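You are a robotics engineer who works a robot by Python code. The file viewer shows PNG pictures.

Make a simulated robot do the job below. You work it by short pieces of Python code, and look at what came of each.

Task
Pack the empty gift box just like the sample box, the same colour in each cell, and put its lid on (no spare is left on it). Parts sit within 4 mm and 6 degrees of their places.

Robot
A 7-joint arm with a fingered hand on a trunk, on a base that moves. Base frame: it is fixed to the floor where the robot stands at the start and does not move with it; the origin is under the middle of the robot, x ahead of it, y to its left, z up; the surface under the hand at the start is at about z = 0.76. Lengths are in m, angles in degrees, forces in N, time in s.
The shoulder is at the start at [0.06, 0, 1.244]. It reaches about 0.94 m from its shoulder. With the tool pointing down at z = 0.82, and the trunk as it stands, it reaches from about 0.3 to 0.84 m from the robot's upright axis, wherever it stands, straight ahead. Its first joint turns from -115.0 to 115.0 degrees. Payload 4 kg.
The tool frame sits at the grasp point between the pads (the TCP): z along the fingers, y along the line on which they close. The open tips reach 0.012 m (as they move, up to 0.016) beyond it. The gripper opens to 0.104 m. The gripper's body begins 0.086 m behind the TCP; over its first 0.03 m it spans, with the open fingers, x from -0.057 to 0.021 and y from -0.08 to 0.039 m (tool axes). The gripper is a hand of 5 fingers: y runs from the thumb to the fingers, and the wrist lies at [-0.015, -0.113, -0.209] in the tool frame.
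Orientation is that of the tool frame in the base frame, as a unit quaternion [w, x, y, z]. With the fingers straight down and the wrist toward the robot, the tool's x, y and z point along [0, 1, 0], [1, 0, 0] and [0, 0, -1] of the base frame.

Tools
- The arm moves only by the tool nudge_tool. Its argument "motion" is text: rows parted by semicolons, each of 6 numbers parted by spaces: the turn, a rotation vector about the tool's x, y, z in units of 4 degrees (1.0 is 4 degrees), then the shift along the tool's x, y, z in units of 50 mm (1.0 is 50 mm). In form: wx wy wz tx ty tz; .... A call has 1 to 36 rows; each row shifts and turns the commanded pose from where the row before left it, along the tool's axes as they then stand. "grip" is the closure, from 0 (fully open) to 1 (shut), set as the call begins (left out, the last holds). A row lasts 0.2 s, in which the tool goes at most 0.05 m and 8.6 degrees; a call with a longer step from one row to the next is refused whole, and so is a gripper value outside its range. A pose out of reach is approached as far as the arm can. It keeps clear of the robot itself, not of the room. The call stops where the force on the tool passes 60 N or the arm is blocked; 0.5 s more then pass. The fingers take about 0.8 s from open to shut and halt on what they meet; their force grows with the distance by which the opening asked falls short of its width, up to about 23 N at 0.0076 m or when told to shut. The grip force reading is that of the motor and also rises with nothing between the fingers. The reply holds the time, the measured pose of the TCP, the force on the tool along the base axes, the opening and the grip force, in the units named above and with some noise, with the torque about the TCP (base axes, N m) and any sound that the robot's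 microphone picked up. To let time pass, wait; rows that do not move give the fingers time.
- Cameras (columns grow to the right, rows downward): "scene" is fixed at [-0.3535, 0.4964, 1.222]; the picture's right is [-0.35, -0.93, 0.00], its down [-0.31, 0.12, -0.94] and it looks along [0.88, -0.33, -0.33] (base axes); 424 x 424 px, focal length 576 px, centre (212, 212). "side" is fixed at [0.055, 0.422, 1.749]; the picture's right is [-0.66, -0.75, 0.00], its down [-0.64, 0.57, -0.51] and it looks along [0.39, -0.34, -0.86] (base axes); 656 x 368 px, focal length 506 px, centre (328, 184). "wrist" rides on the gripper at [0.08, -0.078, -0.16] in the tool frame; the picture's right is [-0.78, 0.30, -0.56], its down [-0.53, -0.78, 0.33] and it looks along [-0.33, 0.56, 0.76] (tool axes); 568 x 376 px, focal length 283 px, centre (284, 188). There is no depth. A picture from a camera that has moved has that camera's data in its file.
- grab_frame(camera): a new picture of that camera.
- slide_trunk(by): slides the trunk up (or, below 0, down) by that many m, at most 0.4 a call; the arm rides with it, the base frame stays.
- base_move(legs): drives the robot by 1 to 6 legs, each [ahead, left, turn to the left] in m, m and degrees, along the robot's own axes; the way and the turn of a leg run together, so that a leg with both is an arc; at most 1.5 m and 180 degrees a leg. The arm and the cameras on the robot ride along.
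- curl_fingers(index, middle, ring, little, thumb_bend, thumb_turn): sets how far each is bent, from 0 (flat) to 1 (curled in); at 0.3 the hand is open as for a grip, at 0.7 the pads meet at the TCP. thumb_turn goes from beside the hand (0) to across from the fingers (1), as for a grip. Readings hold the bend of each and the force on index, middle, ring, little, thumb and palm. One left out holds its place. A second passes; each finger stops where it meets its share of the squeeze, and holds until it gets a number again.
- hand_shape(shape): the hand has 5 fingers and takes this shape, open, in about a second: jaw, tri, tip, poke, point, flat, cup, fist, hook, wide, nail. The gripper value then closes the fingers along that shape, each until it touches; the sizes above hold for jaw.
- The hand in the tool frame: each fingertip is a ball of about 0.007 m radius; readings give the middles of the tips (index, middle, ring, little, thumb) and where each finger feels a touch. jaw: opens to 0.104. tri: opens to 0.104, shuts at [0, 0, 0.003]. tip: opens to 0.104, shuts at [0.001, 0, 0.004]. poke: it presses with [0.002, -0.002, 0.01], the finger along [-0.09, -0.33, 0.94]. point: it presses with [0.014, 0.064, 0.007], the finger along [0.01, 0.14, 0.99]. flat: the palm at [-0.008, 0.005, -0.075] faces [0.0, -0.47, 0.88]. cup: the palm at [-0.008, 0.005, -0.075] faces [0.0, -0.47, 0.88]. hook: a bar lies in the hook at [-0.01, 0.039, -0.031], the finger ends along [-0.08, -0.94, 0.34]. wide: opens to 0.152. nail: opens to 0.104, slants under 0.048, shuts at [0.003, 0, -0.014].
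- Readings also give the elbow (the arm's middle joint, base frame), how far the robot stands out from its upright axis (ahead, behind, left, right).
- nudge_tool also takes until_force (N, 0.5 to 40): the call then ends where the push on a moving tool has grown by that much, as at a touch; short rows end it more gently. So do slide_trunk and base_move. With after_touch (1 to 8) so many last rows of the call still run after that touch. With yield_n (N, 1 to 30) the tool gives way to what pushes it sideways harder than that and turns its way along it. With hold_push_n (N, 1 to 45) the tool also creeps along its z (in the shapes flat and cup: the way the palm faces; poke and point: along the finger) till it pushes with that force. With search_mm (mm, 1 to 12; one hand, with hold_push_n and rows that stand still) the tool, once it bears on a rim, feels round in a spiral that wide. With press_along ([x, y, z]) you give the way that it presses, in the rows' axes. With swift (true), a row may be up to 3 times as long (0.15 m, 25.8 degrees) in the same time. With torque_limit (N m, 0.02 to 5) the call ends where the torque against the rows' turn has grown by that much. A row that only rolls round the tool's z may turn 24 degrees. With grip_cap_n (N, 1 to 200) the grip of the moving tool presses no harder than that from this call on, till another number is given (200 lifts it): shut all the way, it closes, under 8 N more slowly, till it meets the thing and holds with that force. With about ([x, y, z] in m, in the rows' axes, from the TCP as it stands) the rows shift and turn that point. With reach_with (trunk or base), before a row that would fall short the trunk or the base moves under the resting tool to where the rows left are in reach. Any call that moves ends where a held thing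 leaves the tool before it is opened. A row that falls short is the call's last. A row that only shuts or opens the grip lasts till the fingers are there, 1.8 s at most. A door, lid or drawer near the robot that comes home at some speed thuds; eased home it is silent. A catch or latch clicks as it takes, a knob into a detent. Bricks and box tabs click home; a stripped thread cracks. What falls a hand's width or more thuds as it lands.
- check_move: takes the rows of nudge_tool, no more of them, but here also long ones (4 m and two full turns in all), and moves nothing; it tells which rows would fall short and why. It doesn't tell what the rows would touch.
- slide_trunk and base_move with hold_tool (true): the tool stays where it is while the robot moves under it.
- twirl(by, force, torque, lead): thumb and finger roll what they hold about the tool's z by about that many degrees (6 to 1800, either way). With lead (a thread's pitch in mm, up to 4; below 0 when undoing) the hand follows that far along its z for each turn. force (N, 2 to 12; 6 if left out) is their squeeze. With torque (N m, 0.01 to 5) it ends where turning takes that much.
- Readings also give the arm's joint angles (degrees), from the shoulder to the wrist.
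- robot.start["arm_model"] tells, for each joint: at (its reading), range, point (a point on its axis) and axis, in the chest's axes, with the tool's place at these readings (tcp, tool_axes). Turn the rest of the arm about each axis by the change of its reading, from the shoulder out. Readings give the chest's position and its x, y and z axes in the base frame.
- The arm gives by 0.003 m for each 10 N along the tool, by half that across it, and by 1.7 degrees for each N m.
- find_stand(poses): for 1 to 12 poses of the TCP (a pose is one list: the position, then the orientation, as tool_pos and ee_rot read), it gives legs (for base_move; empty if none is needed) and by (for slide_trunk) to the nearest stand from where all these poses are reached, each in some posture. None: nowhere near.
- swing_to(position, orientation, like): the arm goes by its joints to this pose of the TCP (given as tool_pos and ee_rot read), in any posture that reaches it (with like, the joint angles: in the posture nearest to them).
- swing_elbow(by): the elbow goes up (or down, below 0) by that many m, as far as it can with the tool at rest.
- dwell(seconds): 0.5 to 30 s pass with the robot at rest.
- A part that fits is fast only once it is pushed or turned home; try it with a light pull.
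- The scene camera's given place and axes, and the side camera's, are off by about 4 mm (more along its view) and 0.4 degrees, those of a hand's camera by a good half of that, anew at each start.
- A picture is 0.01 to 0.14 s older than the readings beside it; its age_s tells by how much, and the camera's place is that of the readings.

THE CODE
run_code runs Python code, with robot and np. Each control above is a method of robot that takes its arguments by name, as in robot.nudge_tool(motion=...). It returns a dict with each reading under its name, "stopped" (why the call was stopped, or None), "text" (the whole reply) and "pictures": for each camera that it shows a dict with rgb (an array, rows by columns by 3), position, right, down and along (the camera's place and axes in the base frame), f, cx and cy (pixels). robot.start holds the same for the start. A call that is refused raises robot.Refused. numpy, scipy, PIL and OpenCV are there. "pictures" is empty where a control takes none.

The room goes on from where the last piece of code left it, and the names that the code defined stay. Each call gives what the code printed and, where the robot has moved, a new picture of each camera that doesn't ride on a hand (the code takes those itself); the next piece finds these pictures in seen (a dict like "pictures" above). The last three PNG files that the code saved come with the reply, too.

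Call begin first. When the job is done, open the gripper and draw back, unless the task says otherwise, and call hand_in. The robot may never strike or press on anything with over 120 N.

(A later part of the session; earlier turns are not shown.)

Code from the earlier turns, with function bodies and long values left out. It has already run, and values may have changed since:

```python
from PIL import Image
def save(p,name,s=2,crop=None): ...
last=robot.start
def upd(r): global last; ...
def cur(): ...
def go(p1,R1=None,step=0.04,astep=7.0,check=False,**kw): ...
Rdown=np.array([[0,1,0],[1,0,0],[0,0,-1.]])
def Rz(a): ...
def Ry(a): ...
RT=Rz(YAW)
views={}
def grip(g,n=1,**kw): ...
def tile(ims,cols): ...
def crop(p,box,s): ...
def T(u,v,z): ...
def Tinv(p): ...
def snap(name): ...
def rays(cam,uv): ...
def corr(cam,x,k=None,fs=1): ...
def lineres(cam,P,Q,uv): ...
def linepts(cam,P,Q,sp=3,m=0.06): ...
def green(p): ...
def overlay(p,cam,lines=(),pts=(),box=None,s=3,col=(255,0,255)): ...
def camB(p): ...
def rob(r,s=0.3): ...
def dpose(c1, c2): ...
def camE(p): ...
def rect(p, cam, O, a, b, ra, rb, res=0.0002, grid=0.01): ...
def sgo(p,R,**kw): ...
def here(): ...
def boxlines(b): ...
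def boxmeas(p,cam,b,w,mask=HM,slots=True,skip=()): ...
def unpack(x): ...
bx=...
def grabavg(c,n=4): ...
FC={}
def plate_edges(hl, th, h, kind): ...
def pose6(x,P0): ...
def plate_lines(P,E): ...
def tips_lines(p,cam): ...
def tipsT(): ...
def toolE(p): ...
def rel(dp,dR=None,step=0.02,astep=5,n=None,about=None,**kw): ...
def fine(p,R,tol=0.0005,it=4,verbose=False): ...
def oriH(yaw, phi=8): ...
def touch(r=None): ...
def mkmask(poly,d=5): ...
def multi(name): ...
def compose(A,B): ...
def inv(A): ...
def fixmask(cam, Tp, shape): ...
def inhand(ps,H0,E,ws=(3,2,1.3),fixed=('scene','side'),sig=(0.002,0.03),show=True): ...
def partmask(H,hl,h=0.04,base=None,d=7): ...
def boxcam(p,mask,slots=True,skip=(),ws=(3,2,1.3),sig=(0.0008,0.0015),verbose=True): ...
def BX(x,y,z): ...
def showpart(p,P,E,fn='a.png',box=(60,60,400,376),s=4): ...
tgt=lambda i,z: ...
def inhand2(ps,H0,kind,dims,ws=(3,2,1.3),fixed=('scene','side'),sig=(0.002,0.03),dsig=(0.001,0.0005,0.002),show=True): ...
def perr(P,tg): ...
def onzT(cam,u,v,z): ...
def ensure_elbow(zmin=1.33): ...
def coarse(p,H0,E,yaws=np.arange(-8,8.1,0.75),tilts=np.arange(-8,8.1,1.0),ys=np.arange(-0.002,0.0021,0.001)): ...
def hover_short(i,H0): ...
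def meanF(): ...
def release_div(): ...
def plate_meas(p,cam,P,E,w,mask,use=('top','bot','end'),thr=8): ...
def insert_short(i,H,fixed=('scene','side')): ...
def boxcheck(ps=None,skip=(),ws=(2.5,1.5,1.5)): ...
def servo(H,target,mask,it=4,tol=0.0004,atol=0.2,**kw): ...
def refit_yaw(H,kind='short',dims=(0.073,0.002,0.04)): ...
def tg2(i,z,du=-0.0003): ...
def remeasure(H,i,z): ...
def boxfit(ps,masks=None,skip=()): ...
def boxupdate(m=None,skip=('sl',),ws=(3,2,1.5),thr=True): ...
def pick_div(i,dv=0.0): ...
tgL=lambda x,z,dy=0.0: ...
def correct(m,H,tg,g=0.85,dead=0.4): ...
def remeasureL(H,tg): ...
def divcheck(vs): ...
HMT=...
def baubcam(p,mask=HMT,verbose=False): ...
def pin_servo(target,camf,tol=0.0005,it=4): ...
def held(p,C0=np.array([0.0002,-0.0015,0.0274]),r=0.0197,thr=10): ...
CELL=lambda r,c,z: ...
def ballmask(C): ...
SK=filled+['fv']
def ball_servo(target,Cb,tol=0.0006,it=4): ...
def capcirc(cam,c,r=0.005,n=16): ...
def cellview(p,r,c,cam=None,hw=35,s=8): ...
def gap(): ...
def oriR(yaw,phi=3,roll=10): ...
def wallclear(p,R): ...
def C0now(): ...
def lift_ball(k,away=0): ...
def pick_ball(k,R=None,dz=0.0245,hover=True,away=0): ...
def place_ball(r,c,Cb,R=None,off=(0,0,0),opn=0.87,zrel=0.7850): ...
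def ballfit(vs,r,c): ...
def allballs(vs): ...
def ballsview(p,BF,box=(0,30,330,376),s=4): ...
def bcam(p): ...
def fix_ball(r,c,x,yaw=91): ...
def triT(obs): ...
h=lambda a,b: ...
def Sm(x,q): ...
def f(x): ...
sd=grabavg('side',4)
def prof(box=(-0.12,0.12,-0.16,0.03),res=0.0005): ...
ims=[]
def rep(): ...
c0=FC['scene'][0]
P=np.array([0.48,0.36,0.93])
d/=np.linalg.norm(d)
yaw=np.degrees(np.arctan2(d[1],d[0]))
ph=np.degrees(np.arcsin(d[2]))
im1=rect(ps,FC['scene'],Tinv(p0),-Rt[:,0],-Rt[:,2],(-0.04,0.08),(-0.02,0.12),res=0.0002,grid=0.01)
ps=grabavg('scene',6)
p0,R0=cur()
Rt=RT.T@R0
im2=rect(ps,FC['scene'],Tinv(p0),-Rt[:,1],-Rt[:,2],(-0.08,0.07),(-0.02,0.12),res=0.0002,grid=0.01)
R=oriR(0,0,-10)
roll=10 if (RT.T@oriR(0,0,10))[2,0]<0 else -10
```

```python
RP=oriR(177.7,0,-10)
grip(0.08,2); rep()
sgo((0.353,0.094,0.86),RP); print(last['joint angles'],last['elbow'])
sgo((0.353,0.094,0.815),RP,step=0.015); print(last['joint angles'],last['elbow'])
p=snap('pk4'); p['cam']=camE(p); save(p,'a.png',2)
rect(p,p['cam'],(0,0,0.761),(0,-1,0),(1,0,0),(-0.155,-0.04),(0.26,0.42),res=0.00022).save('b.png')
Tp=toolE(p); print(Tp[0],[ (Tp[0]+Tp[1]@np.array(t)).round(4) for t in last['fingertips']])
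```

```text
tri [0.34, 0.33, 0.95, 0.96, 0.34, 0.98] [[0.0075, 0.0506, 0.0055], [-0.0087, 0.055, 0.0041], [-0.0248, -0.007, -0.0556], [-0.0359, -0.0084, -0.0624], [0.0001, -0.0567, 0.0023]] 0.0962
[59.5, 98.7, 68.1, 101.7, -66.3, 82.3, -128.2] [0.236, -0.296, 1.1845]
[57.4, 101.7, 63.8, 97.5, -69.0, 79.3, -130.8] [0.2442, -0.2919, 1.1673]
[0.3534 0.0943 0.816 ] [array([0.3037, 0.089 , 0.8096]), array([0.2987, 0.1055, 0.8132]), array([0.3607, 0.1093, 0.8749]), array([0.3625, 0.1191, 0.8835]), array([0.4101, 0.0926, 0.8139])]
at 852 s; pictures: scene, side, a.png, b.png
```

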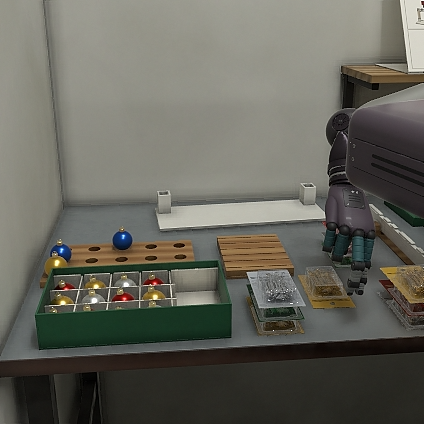

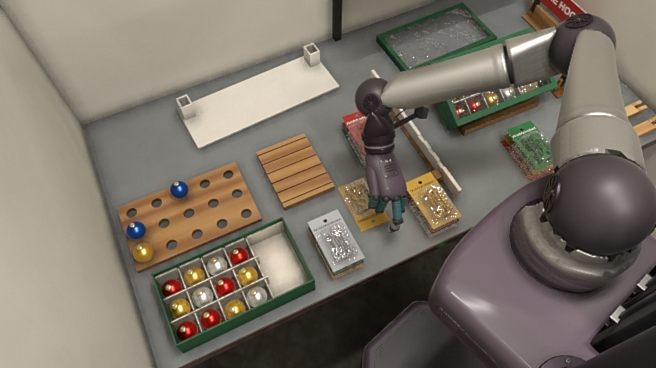

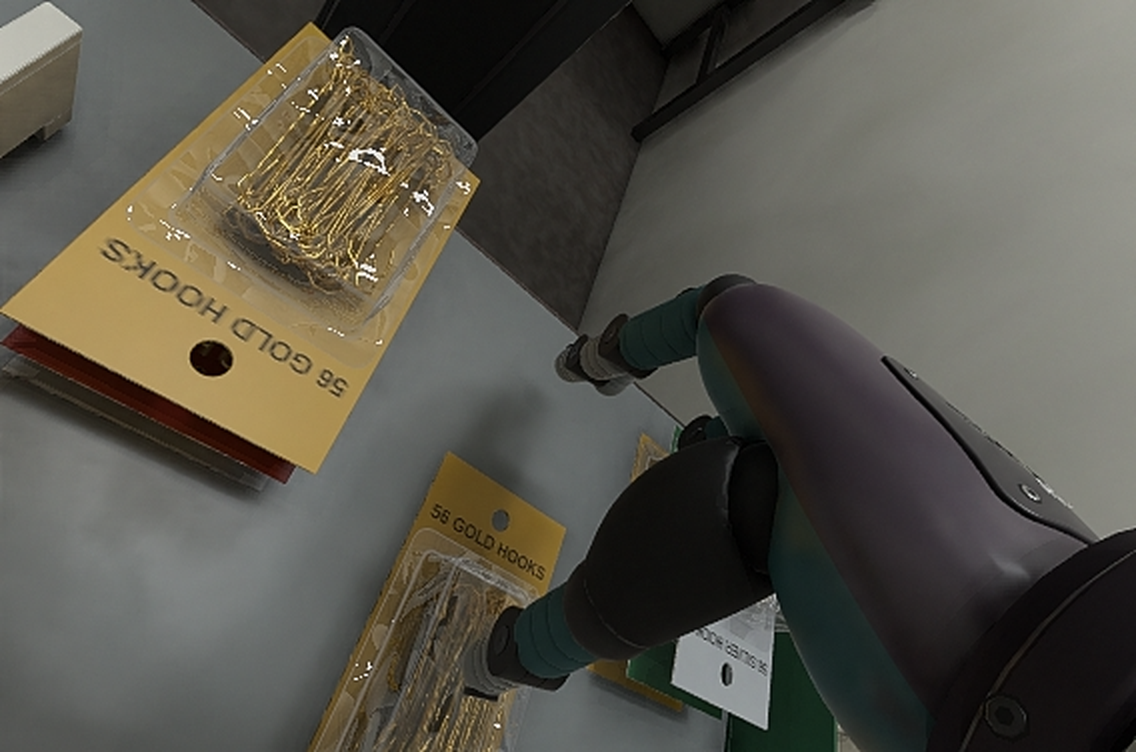

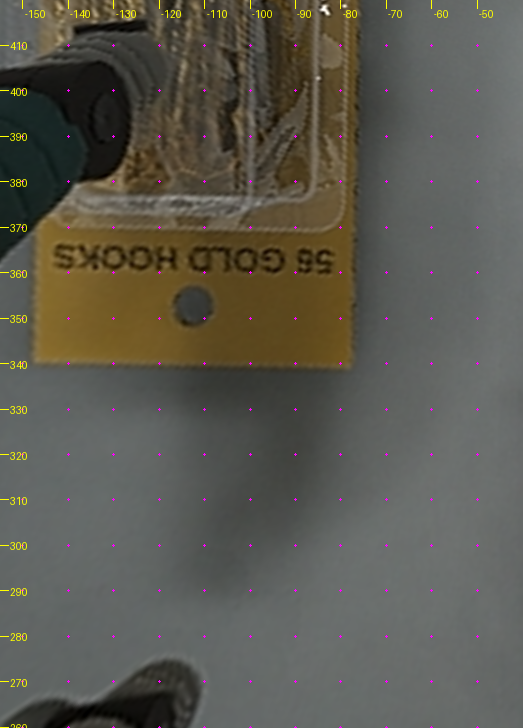

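```python
print(last['text'])
sd0=sd
sgo((0.36,0.094,0.88),RP); 
sgo((0.45,0.10,0.90),RP); print(last['joint angles'],last['elbow'])
p=snap('pk5'); p['cam']=camE(p); save(p,'a.png',2)
sd1=grabavg('side',4)
im=rect(sd1,FC['side'],(0,0,0.76),(0,-1,0),(1,0,0),(-0.65,0.5),(0.2,0.95),res=0.0008,grid=0.05); im.save('b.png')
Image.fromarray(np.clip(np.abs(sd1['rgb'].astype(int)-sd0['rgb'].astype(int))*4,0,255).astype(np.uint8)).resize((1312,736)).save('c.png')
```

```text
time: 851.7
tool_pos: [0.3653, -0.0044, 0.8166]
ee_rot: [0.068, -0.588, 0.804, 0.047]
wrist_force: [-0.1, -1.1, -0.4]
mean force: [-0.32, -0.04, -0.12]
torque: [0.02, 0.0, 0.03]
gripper_width: 0.0963
gripper_force: 0.0
shape: tri
bend: [0.34, 0.33, 0.95, 0.96, 0.34, 0.98]
finger forces: [0.0, 0.0, 0.1, 0.0, 0.0, 0.0]
fingertips: [[0.008, 0.0495, 0.005], [-0.0087, 0.055, 0.0041], [-0.0248, -0.007, -0.0556], [-0.0359, -0.0084, -0.0624], [0.0001, -0.0567, 0.0023]]
joint angles: [57.4, 101.7, 63.8, 97.5, -69.0, 79.3, -130.8]
elbow: [0.2442, -0.2919, 1.1673]
trunk travel left (down, up): [-0.818, 0.172]
robot x, y, heading: [0.0019, -0.0012, 0.0]
stands out: [0.533, 0.276, 0.276, 0.364]
chest position: [0.001, -0.0015, 1.2371]
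chest axes: [[1.0, 0.0, -0.0013], [0.0, 1.0, 0.0003], [0.0013, -0.0003, 1.0]]
[49.7, 93.1, 72.0, 83.3, -56.9, 90.2, -137.1] [0.2839, -0.2666, 1.2185]
at 855 s; pictures: scene, side, a.png, b.png, c.png
```

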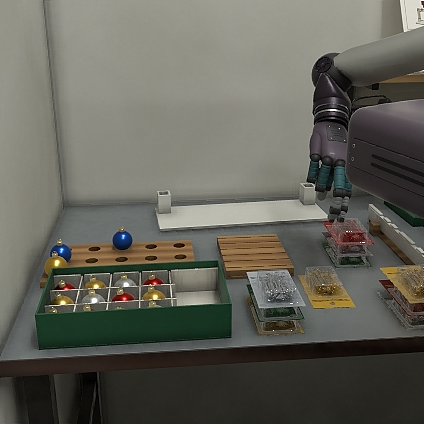

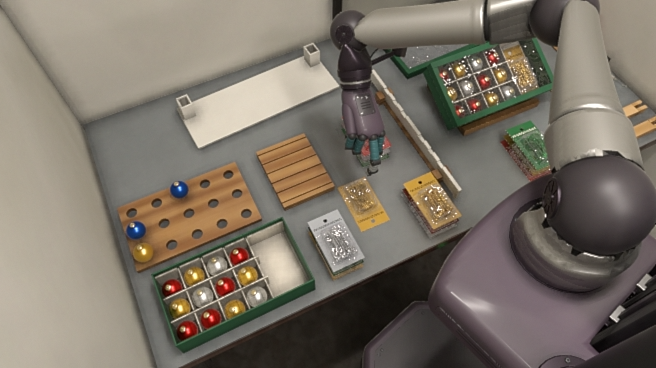

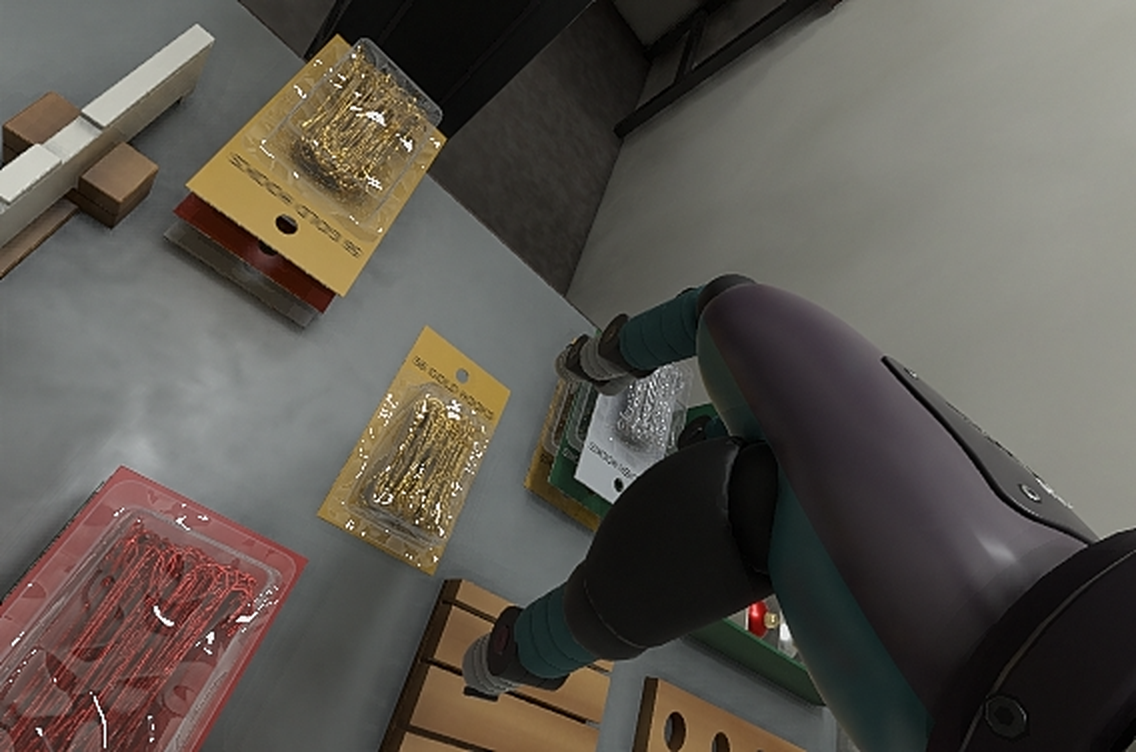

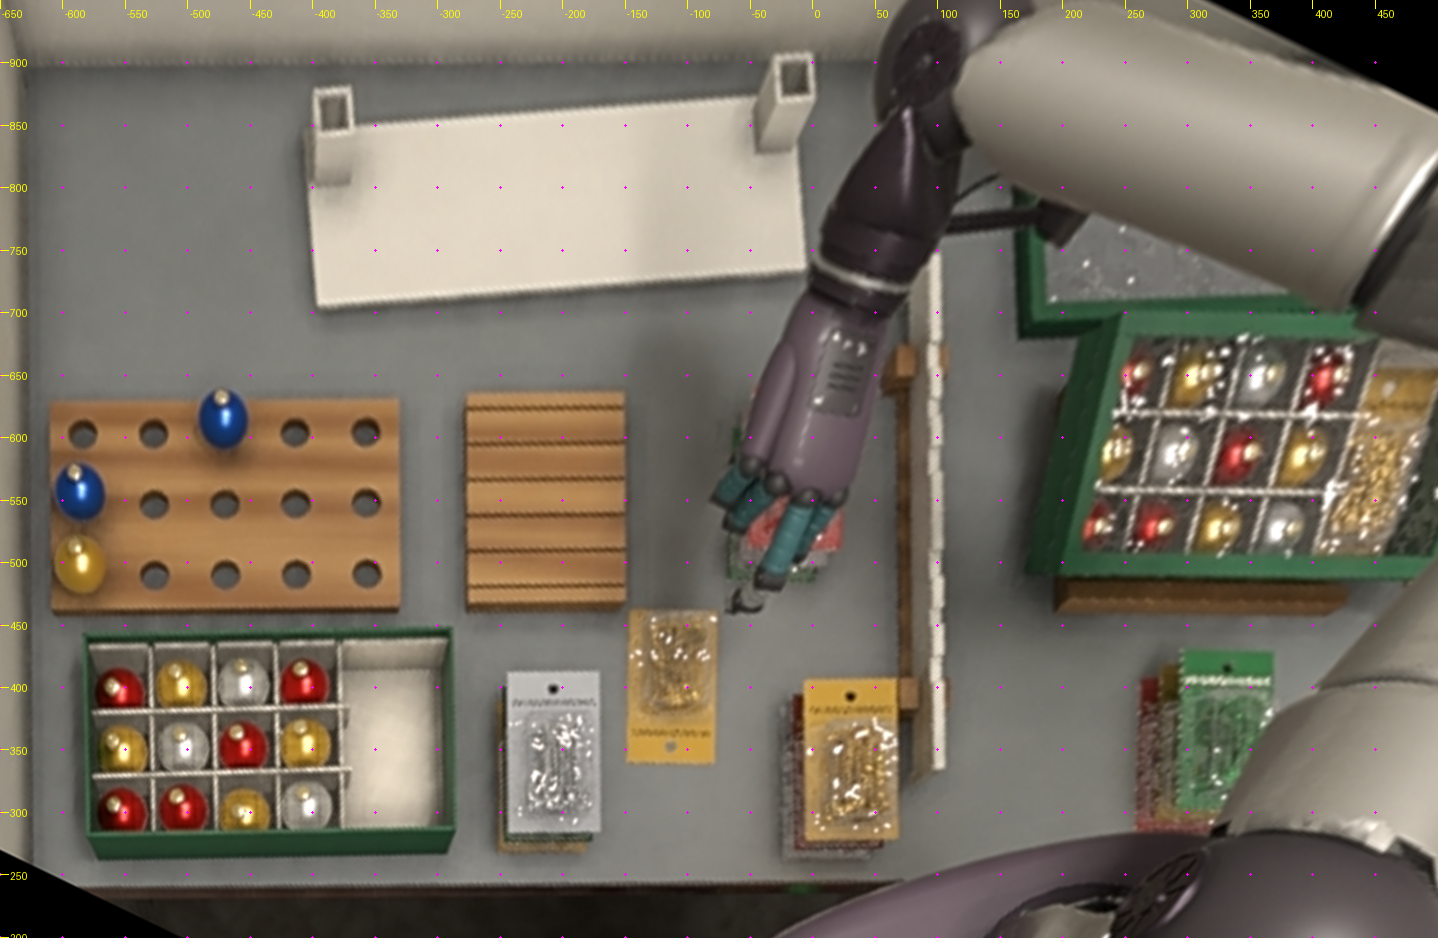

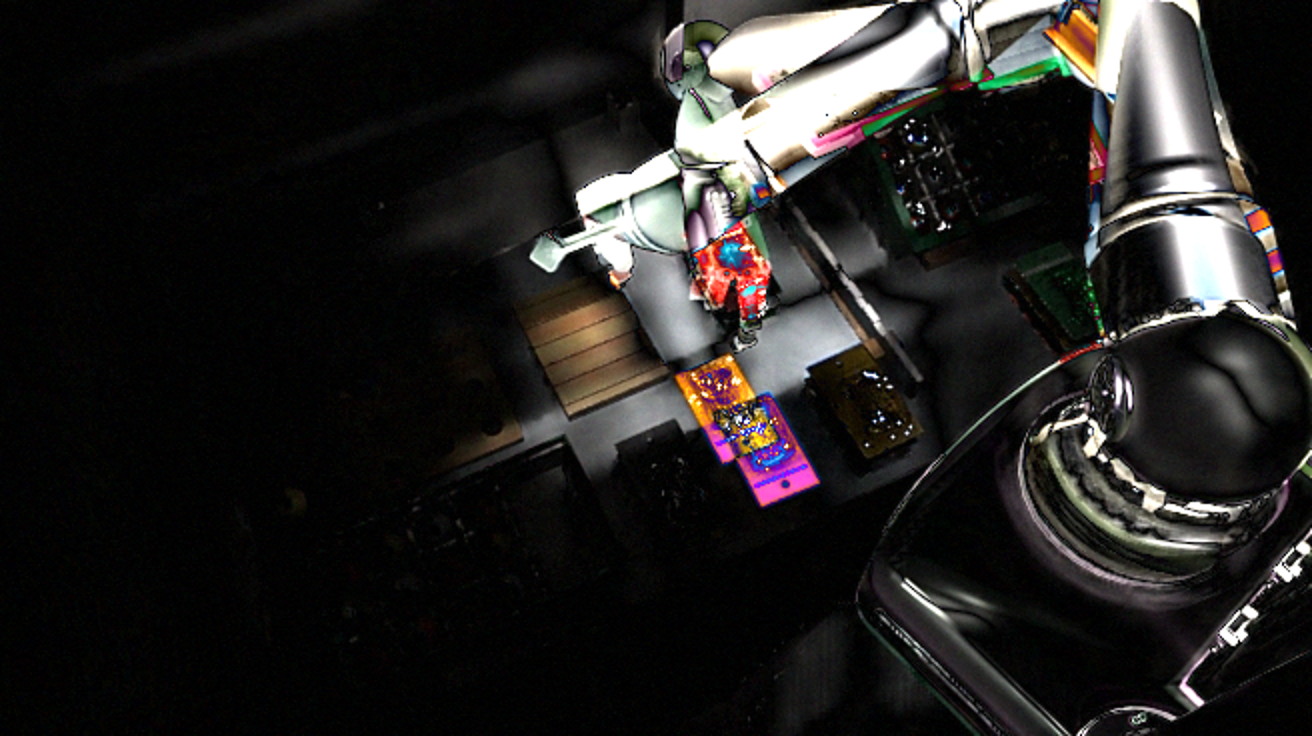

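```python
p=views['pk5']; ims=[rect(p,p['cam'],(0,0,0.761),(0,-1,0),(1,0,0),(-0.165,-0.06),(0.325,0.485),res=0.00022)]
RP=oriR(179.3,0,-10)
sgo((0.416,0.110,0.86),RP); sgo((0.416,0.110,0.812),RP,step=0.015); print(last['joint angles'],last['elbow'])
p=snap('pk6'); p['cam']=camE(p); save(p,'a.png',2)
ims.append(rect(p,p['cam'],(0,0,0.761),(0,-1,0),(1,0,0),(-0.165,-0.06),(0.325,0.485),res=0.00022)); tile(ims,2).save('b.png')
Tp=toolE(p); print(Tp[0],[ (Tp[0]+Tp[1]@np.array(t)).round(4) for t in last['fingertips']])
```

```text
[48.0, 99.9, 64.1, 83.3, -62.0, 81.3, -138.7] [0.2894, -0.255, 1.1755]
[0.4155 0.1126 0.8119] [array([0.3659, 0.1064, 0.8058]), array([0.3606, 0.1227, 0.8096]), array([0.4229, 0.1273, 0.871 ]), array([0.4245, 0.137 , 0.8796]), array([0.4722, 0.1121, 0.8095])]
at 859 s; pictures: scene, side, a.png, b.png
```

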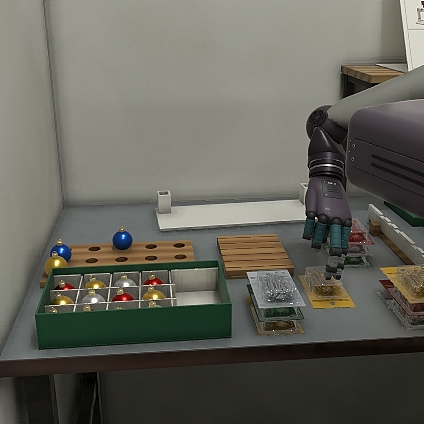

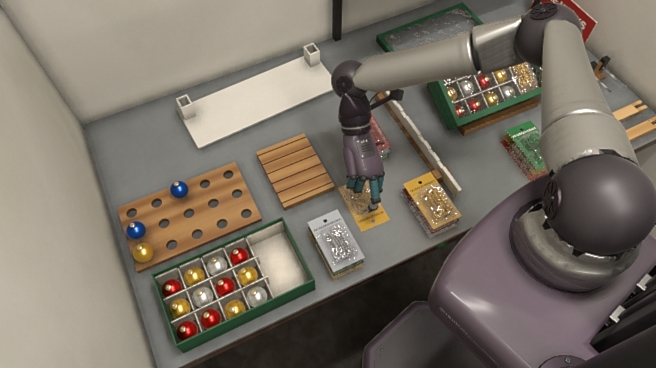

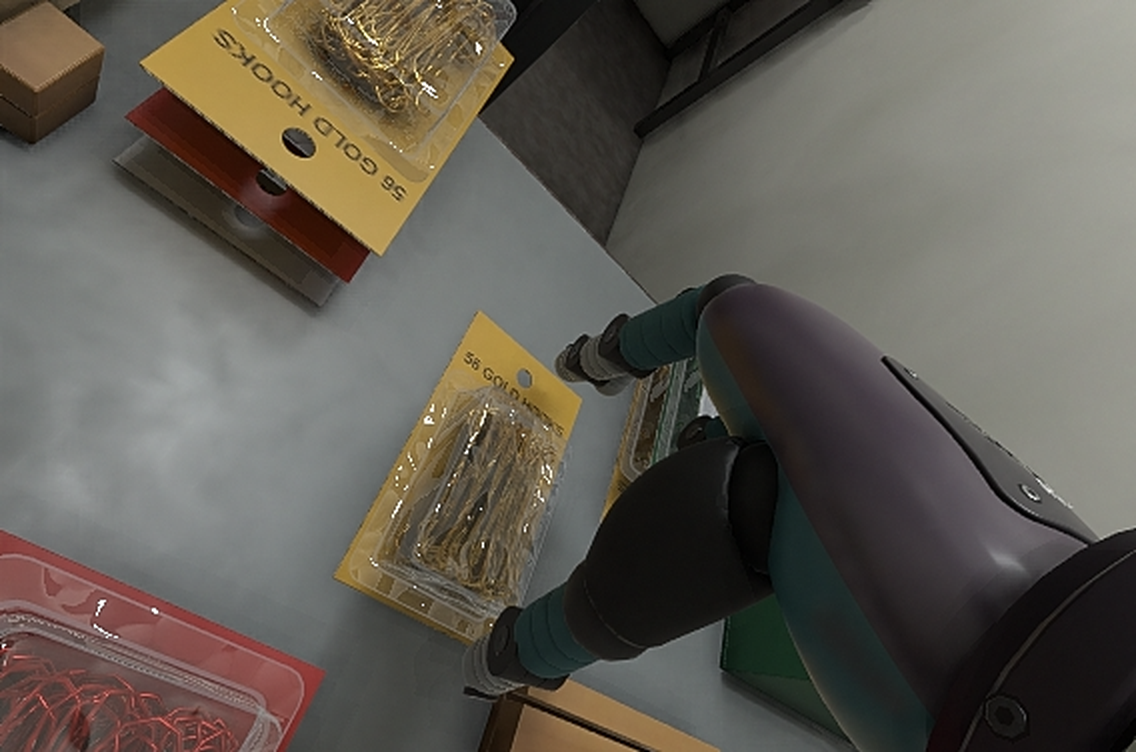

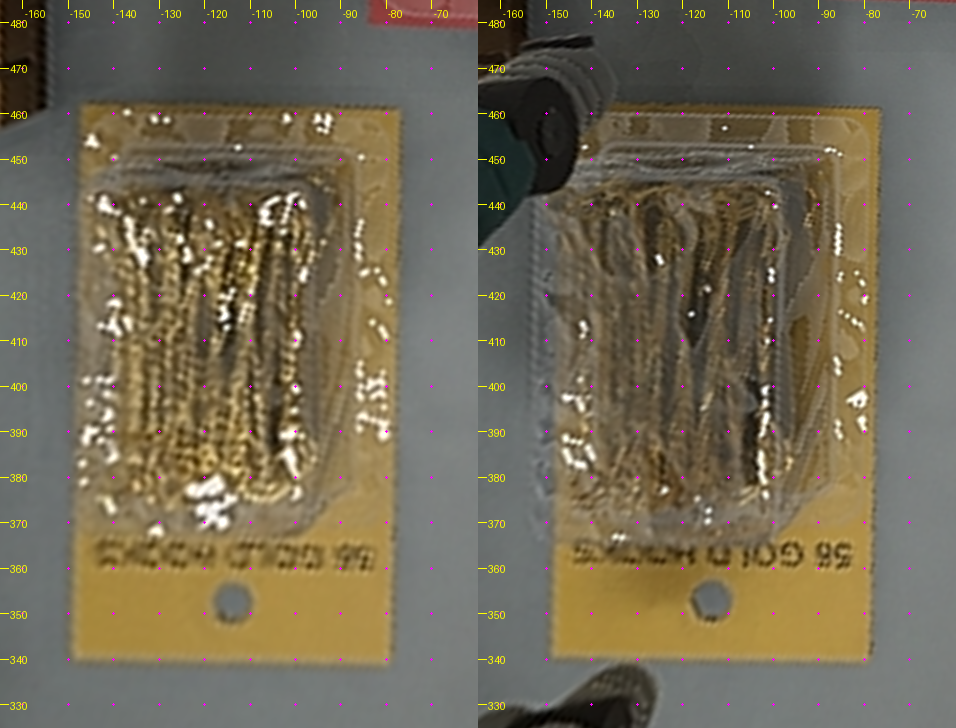

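```python
RP=oriR(179.0,0,-10)
def pose_now():
    p=snap('t'); p['cam']=camE(p); return p,toolE(p)
sgo((0.4155,0.107,0.795),RP,step=0.008,until_force=2)
p,Tp=pose_now(); print(Tp[0],touch())
rel(np.array([0.4155,0.1085,0.7762])-Tp[0],step=0.004,until_force=1.5)
p,Tp=pose_now(); print(Tp[0],touch(),[ (Tp[0]+Tp[1]@np.array(t)).round(4) for t in last['fingertips']])
save(p,'a.png',2)
rect(p,p['cam'],(0,0,0.761),(0,-1,0),(1,0,0),(-0.165,-0.06),(0.325,0.485),res=0.00022).save('b.png')
```

```text
[0.4142 0.1068 0.7956] []
[0.4171 0.1086 0.7746] [] [array([0.3676, 0.1024, 0.7681]), array([0.3623, 0.1188, 0.7718]), array([0.4241, 0.1234, 0.8336]), array([0.4257, 0.1332, 0.8422]), array([0.4738, 0.108 , 0.7725])]
at 862 s; pictures: scene, side, a.png, b.png
```

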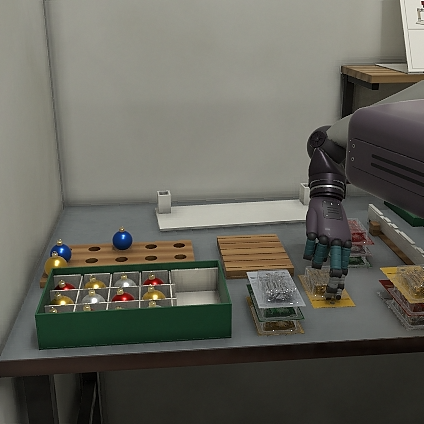

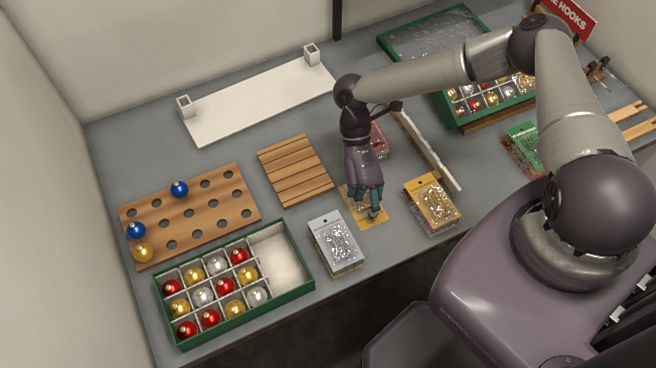

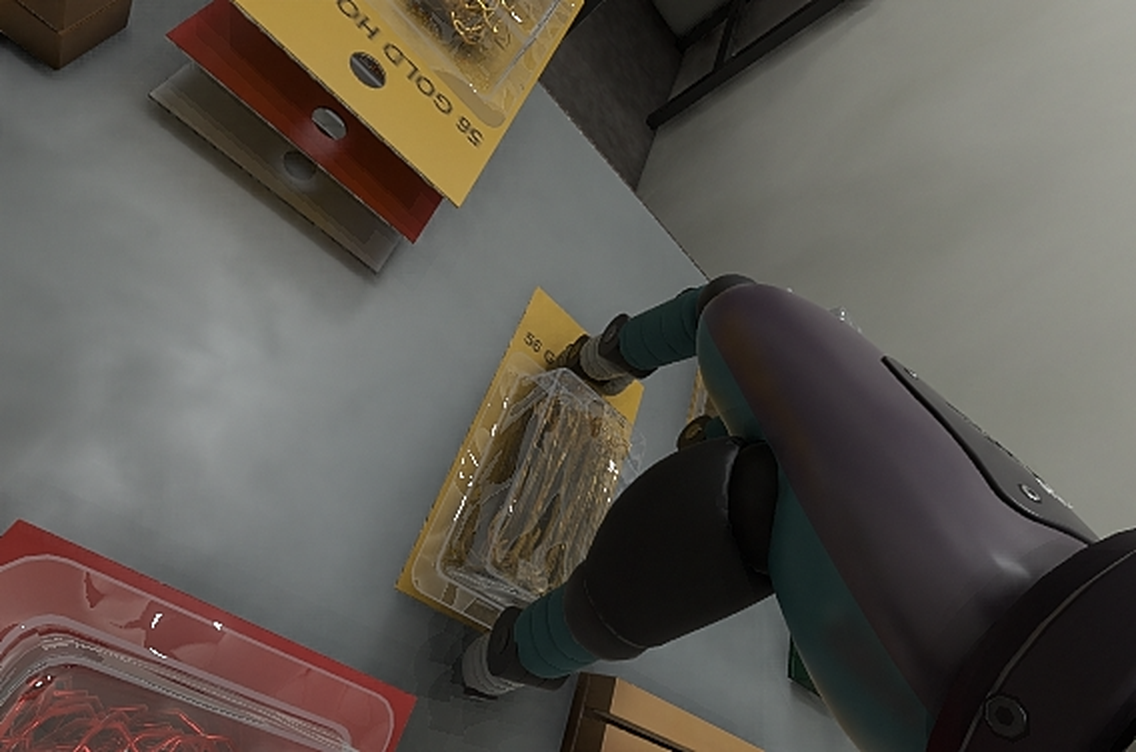

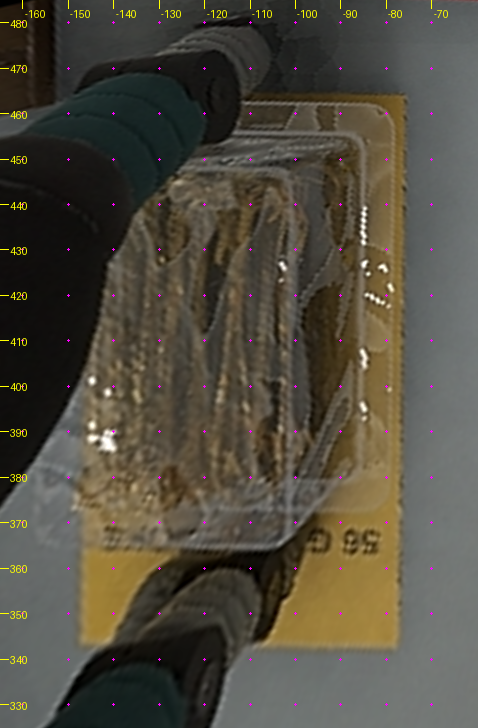

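```python
rel([0,0,0.002],step=0.002)
p,Tp=pose_now(); print(Tp[0])
grip(0.5,8,grip_cap_n=6); rep(); print(last['finger forces'],touch())
p,Tp=pose_now(); print(Tp[0]); views['pk7']=p
rel([0,0,0.012],step=0.003); print(last['finger forces'],touch(),meanF())
rel([0,0,0.06],step=0.012); rep(); print(last['finger forces'],touch(),meanF())
p,Tp=pose_now(); views['pk8']=p; tile([crop(views['pk7'],(170,120,370,376),3),crop(p,(170,120,370,376),3)],2).save('a.png')
```

```text
[0.416  0.1089 0.7766]
tri [0.42, 0.43, 1.0, 1.0, 0.45, 0.99] [[0.0081, 0.0427, 0.0041], [-0.009, 0.0433, 0.0038], [-0.0247, -0.0061, -0.0648], [-0.037, -0.007, -0.0698], [0.0011, -0.0418, 0.0029]] 0.0686
[2.6, 3.8, 0.0, 0.0, 6.4, 0.0] ['touch: [[0.0078, 0.0384, 0.0039], [-0.0076, 0.0381, 0.0041], -, -, [0.0013, -0.036, 0.0027]]']
[0.416  0.1089 0.7766]
[2.5, 3.8, 0.1, 0.1, 6.3, 0.0] ['touch: [[0.0072, 0.0383, 0.0042], [-0.0081, 0.0369, 0.0044], -, -, [0.0009, -0.0358, 0.003]]'] None
tri [0.42, 0.43, 1.0, 1.0, 0.45, 0.99] [[0.0081, 0.0427, 0.0041], [-0.009, 0.0433, 0.0038], [-0.0246, -0.0048, -0.0659], [-0.0369, -0.0045, -0.0697], [0.0011, -0.0418, 0.0029]] 0.0685
[2.6, 3.8, 0.0, 0.0, 6.4, 0.0] ['touch: [[0.0082, 0.0379, 0.0038], [-0.0081, 0.037, 0.003], -, -, [0.0013, -0.0351, 0.003]]'] None
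at 869 s; pictures: scene, side, a.png
```

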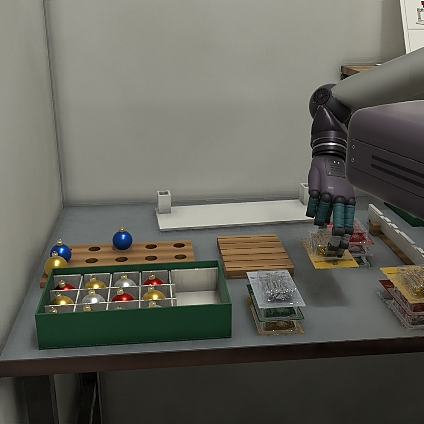

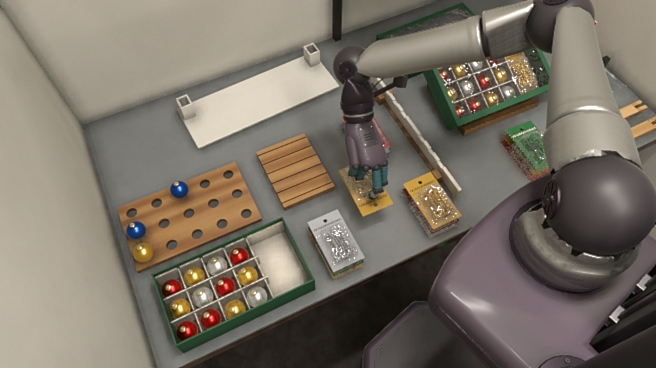

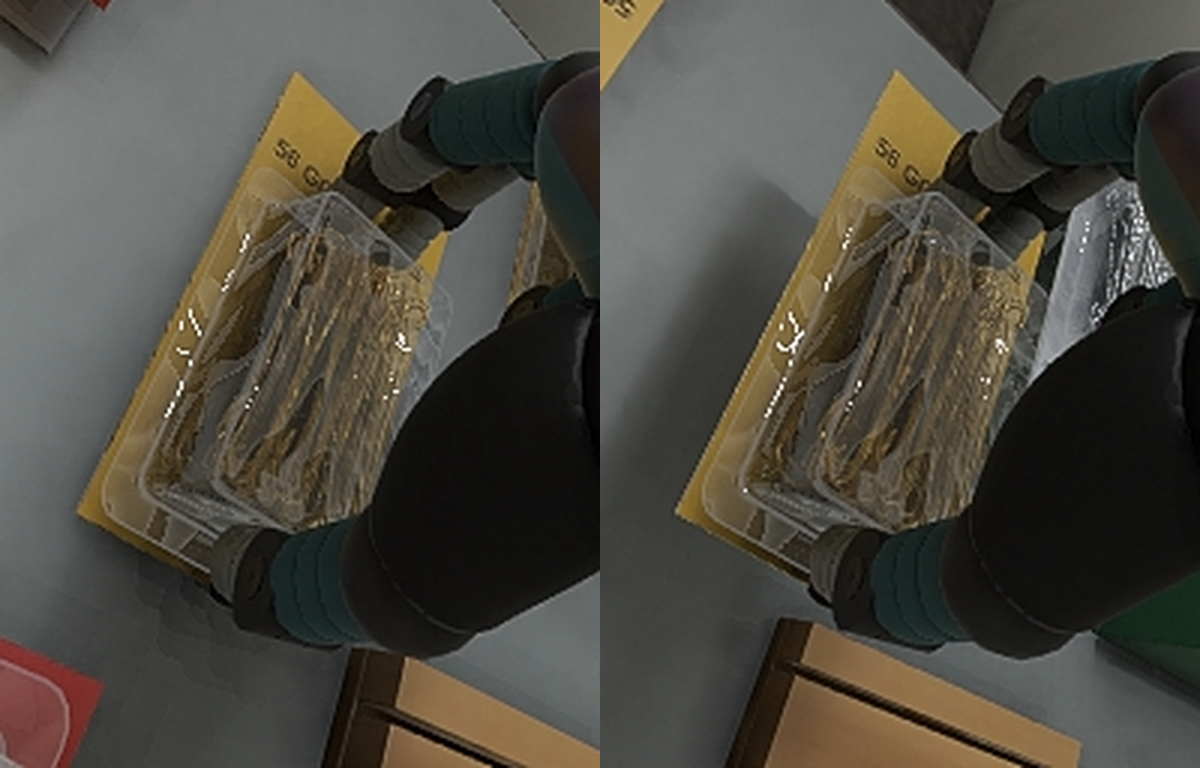

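```python
print(SK)
p=views['pk7']
rect(p,p['cam'],(0,0,0.761),(0,-1,0),(1,0,0),(-0.165,-0.06),(0.325,0.485),res=0.00016).save('b.png')
```

```text
[('sl', 1, 0, 1), ('sl', 1, 0, -1), ('sl', 1, 1, 1), ('sl', 1, 1, -1), ('sl', 1, 2, 1), ('sl', 1, 2, -1), ('sl', 1, 3, 1), ('sl', 1, 3, -1), ('sl', -1, 0, 1), ('sl', -1, 0, -1), ('sl', -1, 1, 1), ('sl', -1, 1, -1), ('sl', -1, 2, 1), ('sl', -1, 2, -1), ('sl', -1, 3, 1), ('sl', -1, 3, -1), 'fv']
at 869 s; pictures: b.png
```

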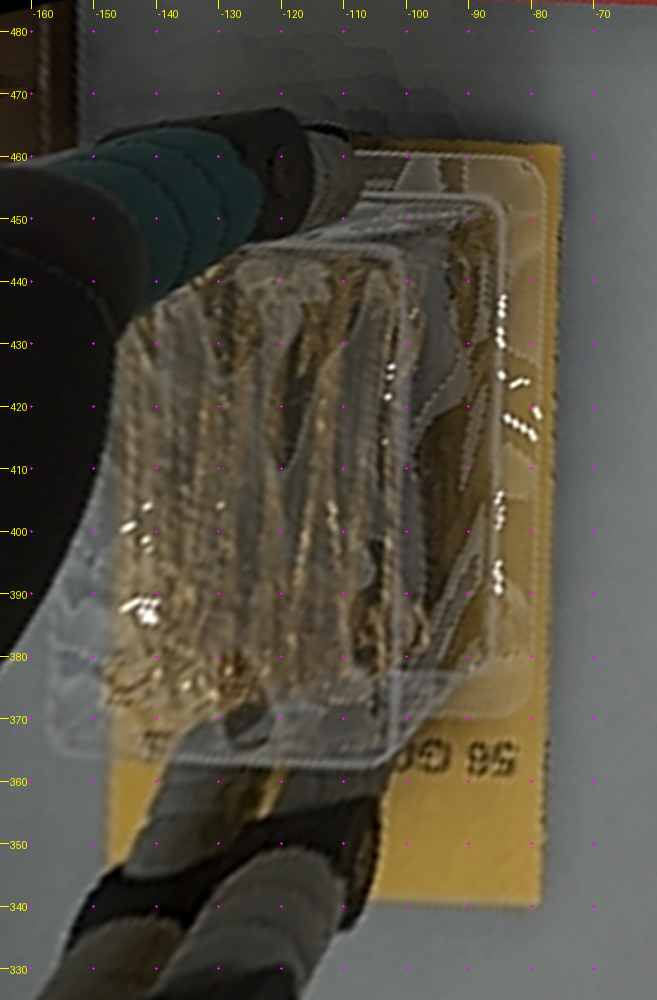

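```python
Tp=toolE(views['pk7']); PK=compose(inv(Tp),(np.array([0.4019,0.1119,0.761]),Rz(178.5))); print(PK[0],PK[1].round(3))
sgo((0.44,0.13,0.92),RP,step=0.025)
sgo((0.46,0.20,0.92),oriR(120,0,-10),astep=5); sgo((0.45,0.28,0.92),oriR(60,0,-10),astep=5); print(last['joint angles'],last['elbow'])
ensure_elbow(1.33)
def toolfor(P,Rp):  # tool pose (table frame) that brings the pack to P,Rp
    return compose((np.array(P),Rp),inv(PK))
Pt,Rt=toolfor(BX(0.0015,-0.0995,0.86),Rz(bx[2])); print(Pt)
sgo(Pt+[0,0,0.02],RT@Rt,astep=5); sgo(Pt,RT@Rt,step=0.01); print(last['joint angles'],last['elbow'],last['finger forces'])
p,Tp=pose_now(); views['pk9']=p
def packlines(Tk):
    c=[Tk[0]+Tk[1]@np.array([a*0.0605,b*0.035,0]) for a,b in ((1,1),(1,-1),(-1,-1),(-1,1))]
    return [(c[i],c[(i+1)%4]) for i in range(4)]
L=boxlines(bx)
overlay(p,p['cam'],packlines(compose(Tp,PK))+[(v[0],v[1]) for k,v in L.items() if k not in SK],box=(0,0,420,376),s=3).save('a.png')
```

```text
[-0.0001  0.0142  0.0158] [[-0.011  0.985 -0.172]
 [ 1.     0.01  -0.004]
 [-0.002 -0.172 -0.985]]
[-0.2, 51.5, 14.8, 114.7, -11.9, -21.0, -29.4] [0.3328, 0.0022, 1.4618]
[0.3286 0.3357 0.8756]
[-52.4, 57.8, -3.3, 110.1, 94.6, -34.1, -36.8] [0.2389, 0.233, 1.4291] [2.3, 3.7, 0.0, 0.0, 6.1, 0.0]
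at 882 s; pictures: scene, side, a.png
```

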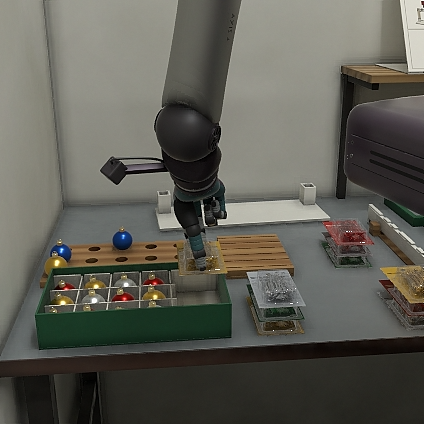

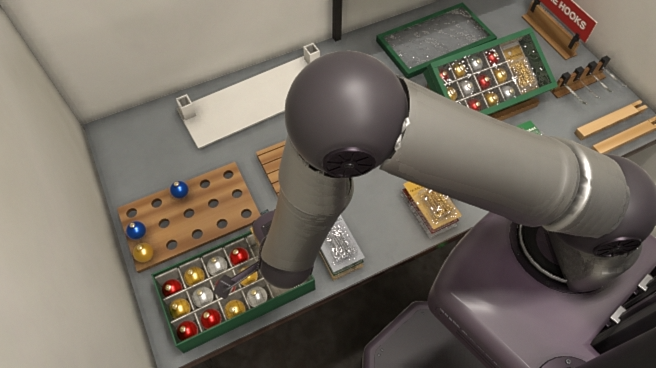

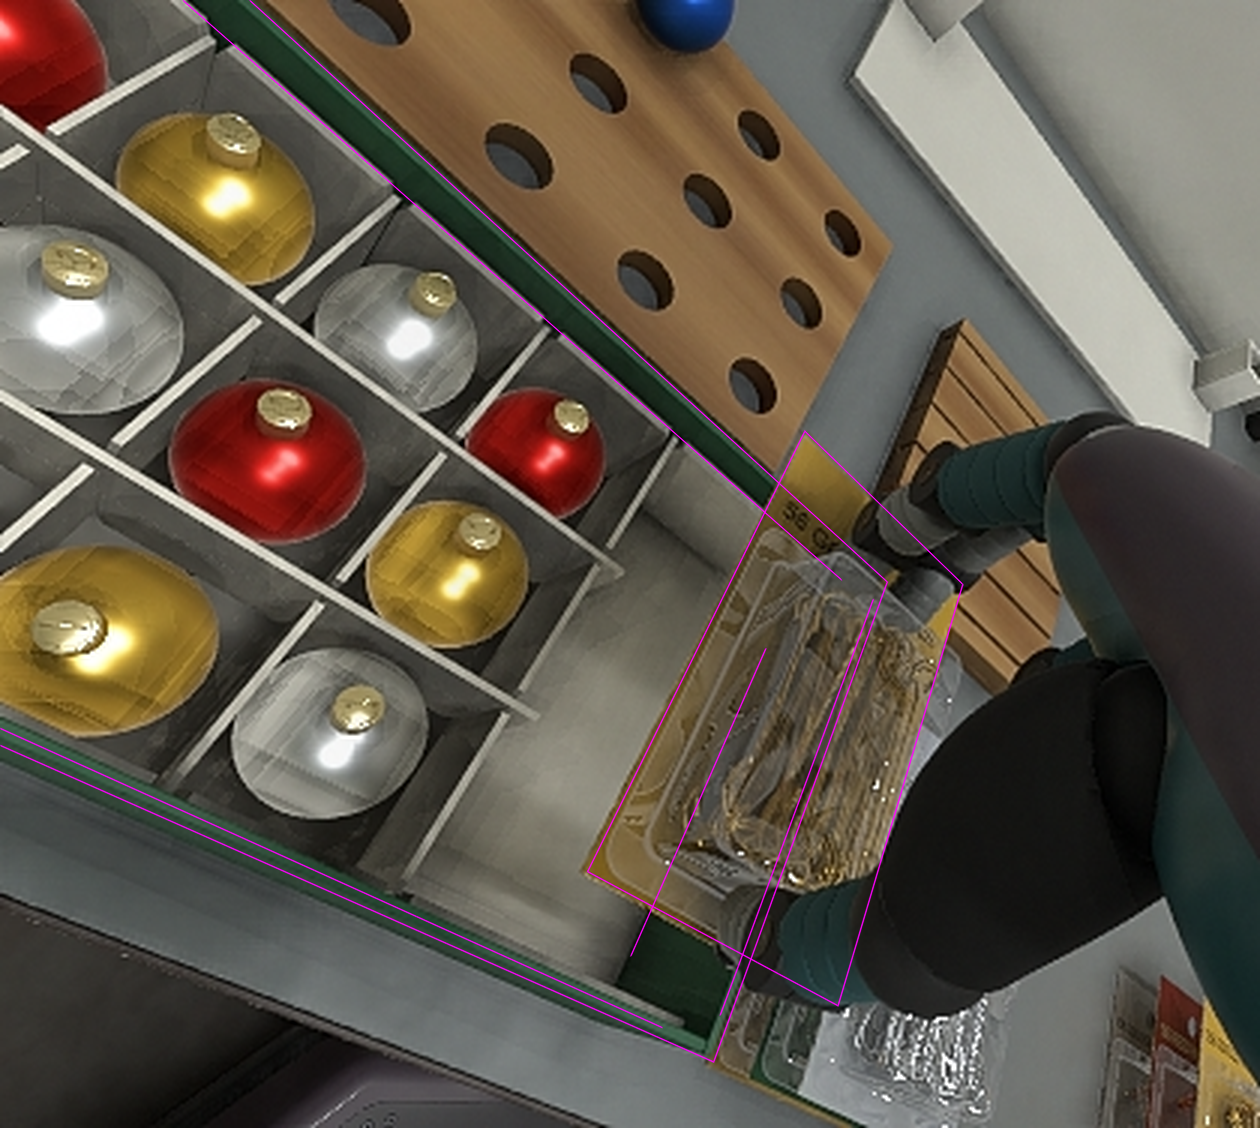

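```python
HMP=mkmask([(268,140),(300,160),(312,144),(365,132),(568,200),(568,376),(300,376),(240,335),(190,292)],7)
p=views['pk9']
boxcam(p,HMP,skip=SK,ws=(7,4,2,1.3),sig=(0.003,0.008))
overlay(p,p['cam'],packlines(compose(toolE(p),PK))+[(v[0],v[1]) for k,v in L.items() if k not in SK],pts=np.concatenate([uv for k,uv in p['mb']]),box=(0,0,420,376),s=3).save('a.png')
print(boxfit([views['pk0']],[HMT],skip=SK))
q=views['pk0']; q['cam']=camE(q); overlay(q,q['cam'],[(v[0],v[1]) for k,v in L.items() if k not in SK],box=(0,0,280,376),s=3).save('b.png')
```

```text
  boxcam [-0.95 -0.02  1.44] [-0.02  0.13  0.01] res 0.07 178
boxfit [0.3405 0.4347 0.9945] shift [ 1.05  1.96 -0.06]
[0.3405 0.4347 0.9945]
at 882 s; pictures: a.png, b.png
```

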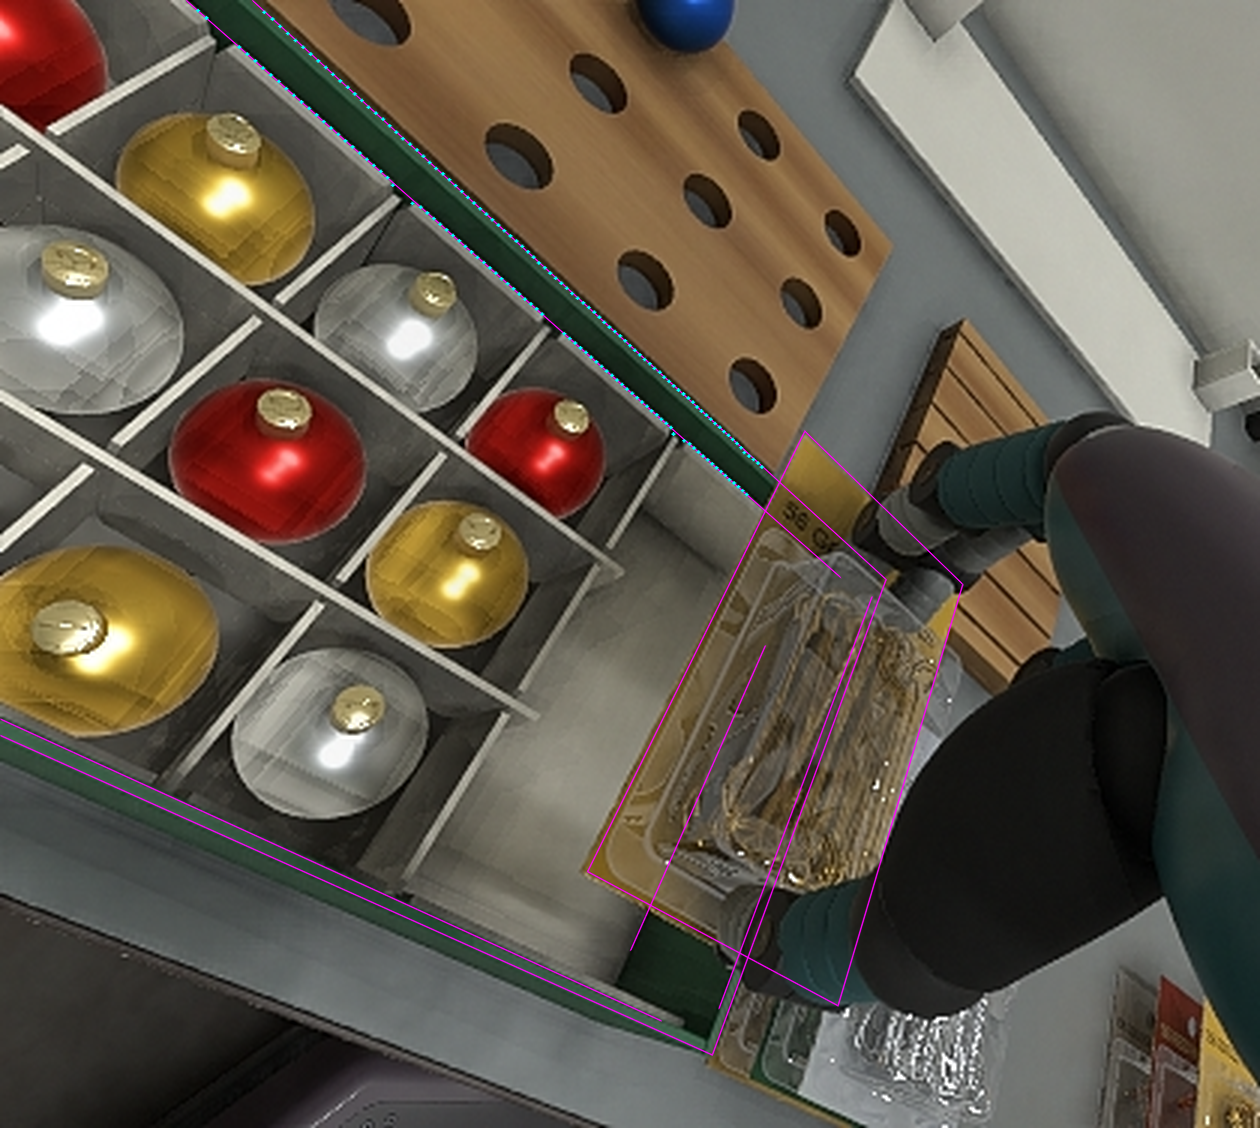

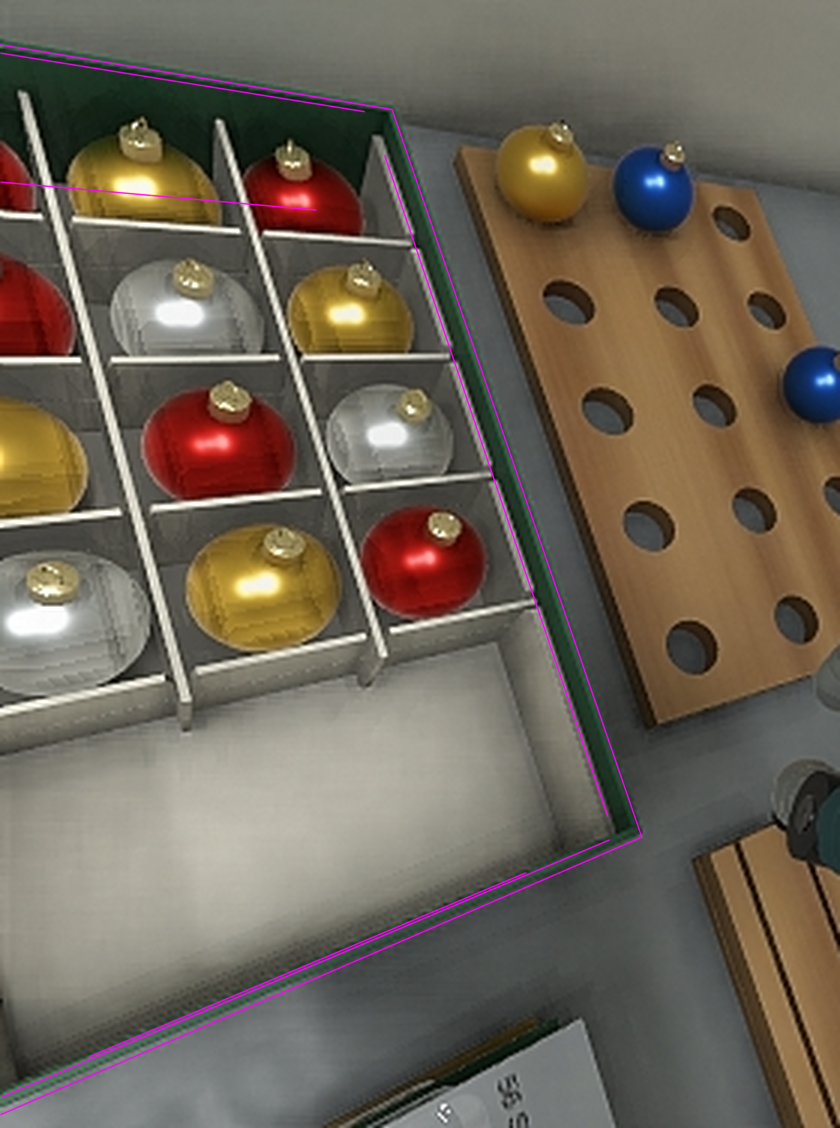

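```python
def boxrect(p,z,ry=(-0.15,0.15),rx=(-0.085,0.085),res=0.00022,cam=None):
    Rb=Rz(bx[2]); return rect(p,cam or p['cam'],BX(0,0,z),-Rb[:,1],Rb[:,0],ry,rx,res=res)
p=views['pk9']; p['cam']=camE(p)
tile([boxrect(p,0.803,(0.0,0.15)),boxrect(p,0.8175,(0.0,0.15))],2).save('a.png')
boxrect(views['pk0'],0.803).save('b.png'); boxrect(views['pk0'],0.8175).save('c.png')
```

```text
at 882 s; pictures: a.png, b.png, c.png
```

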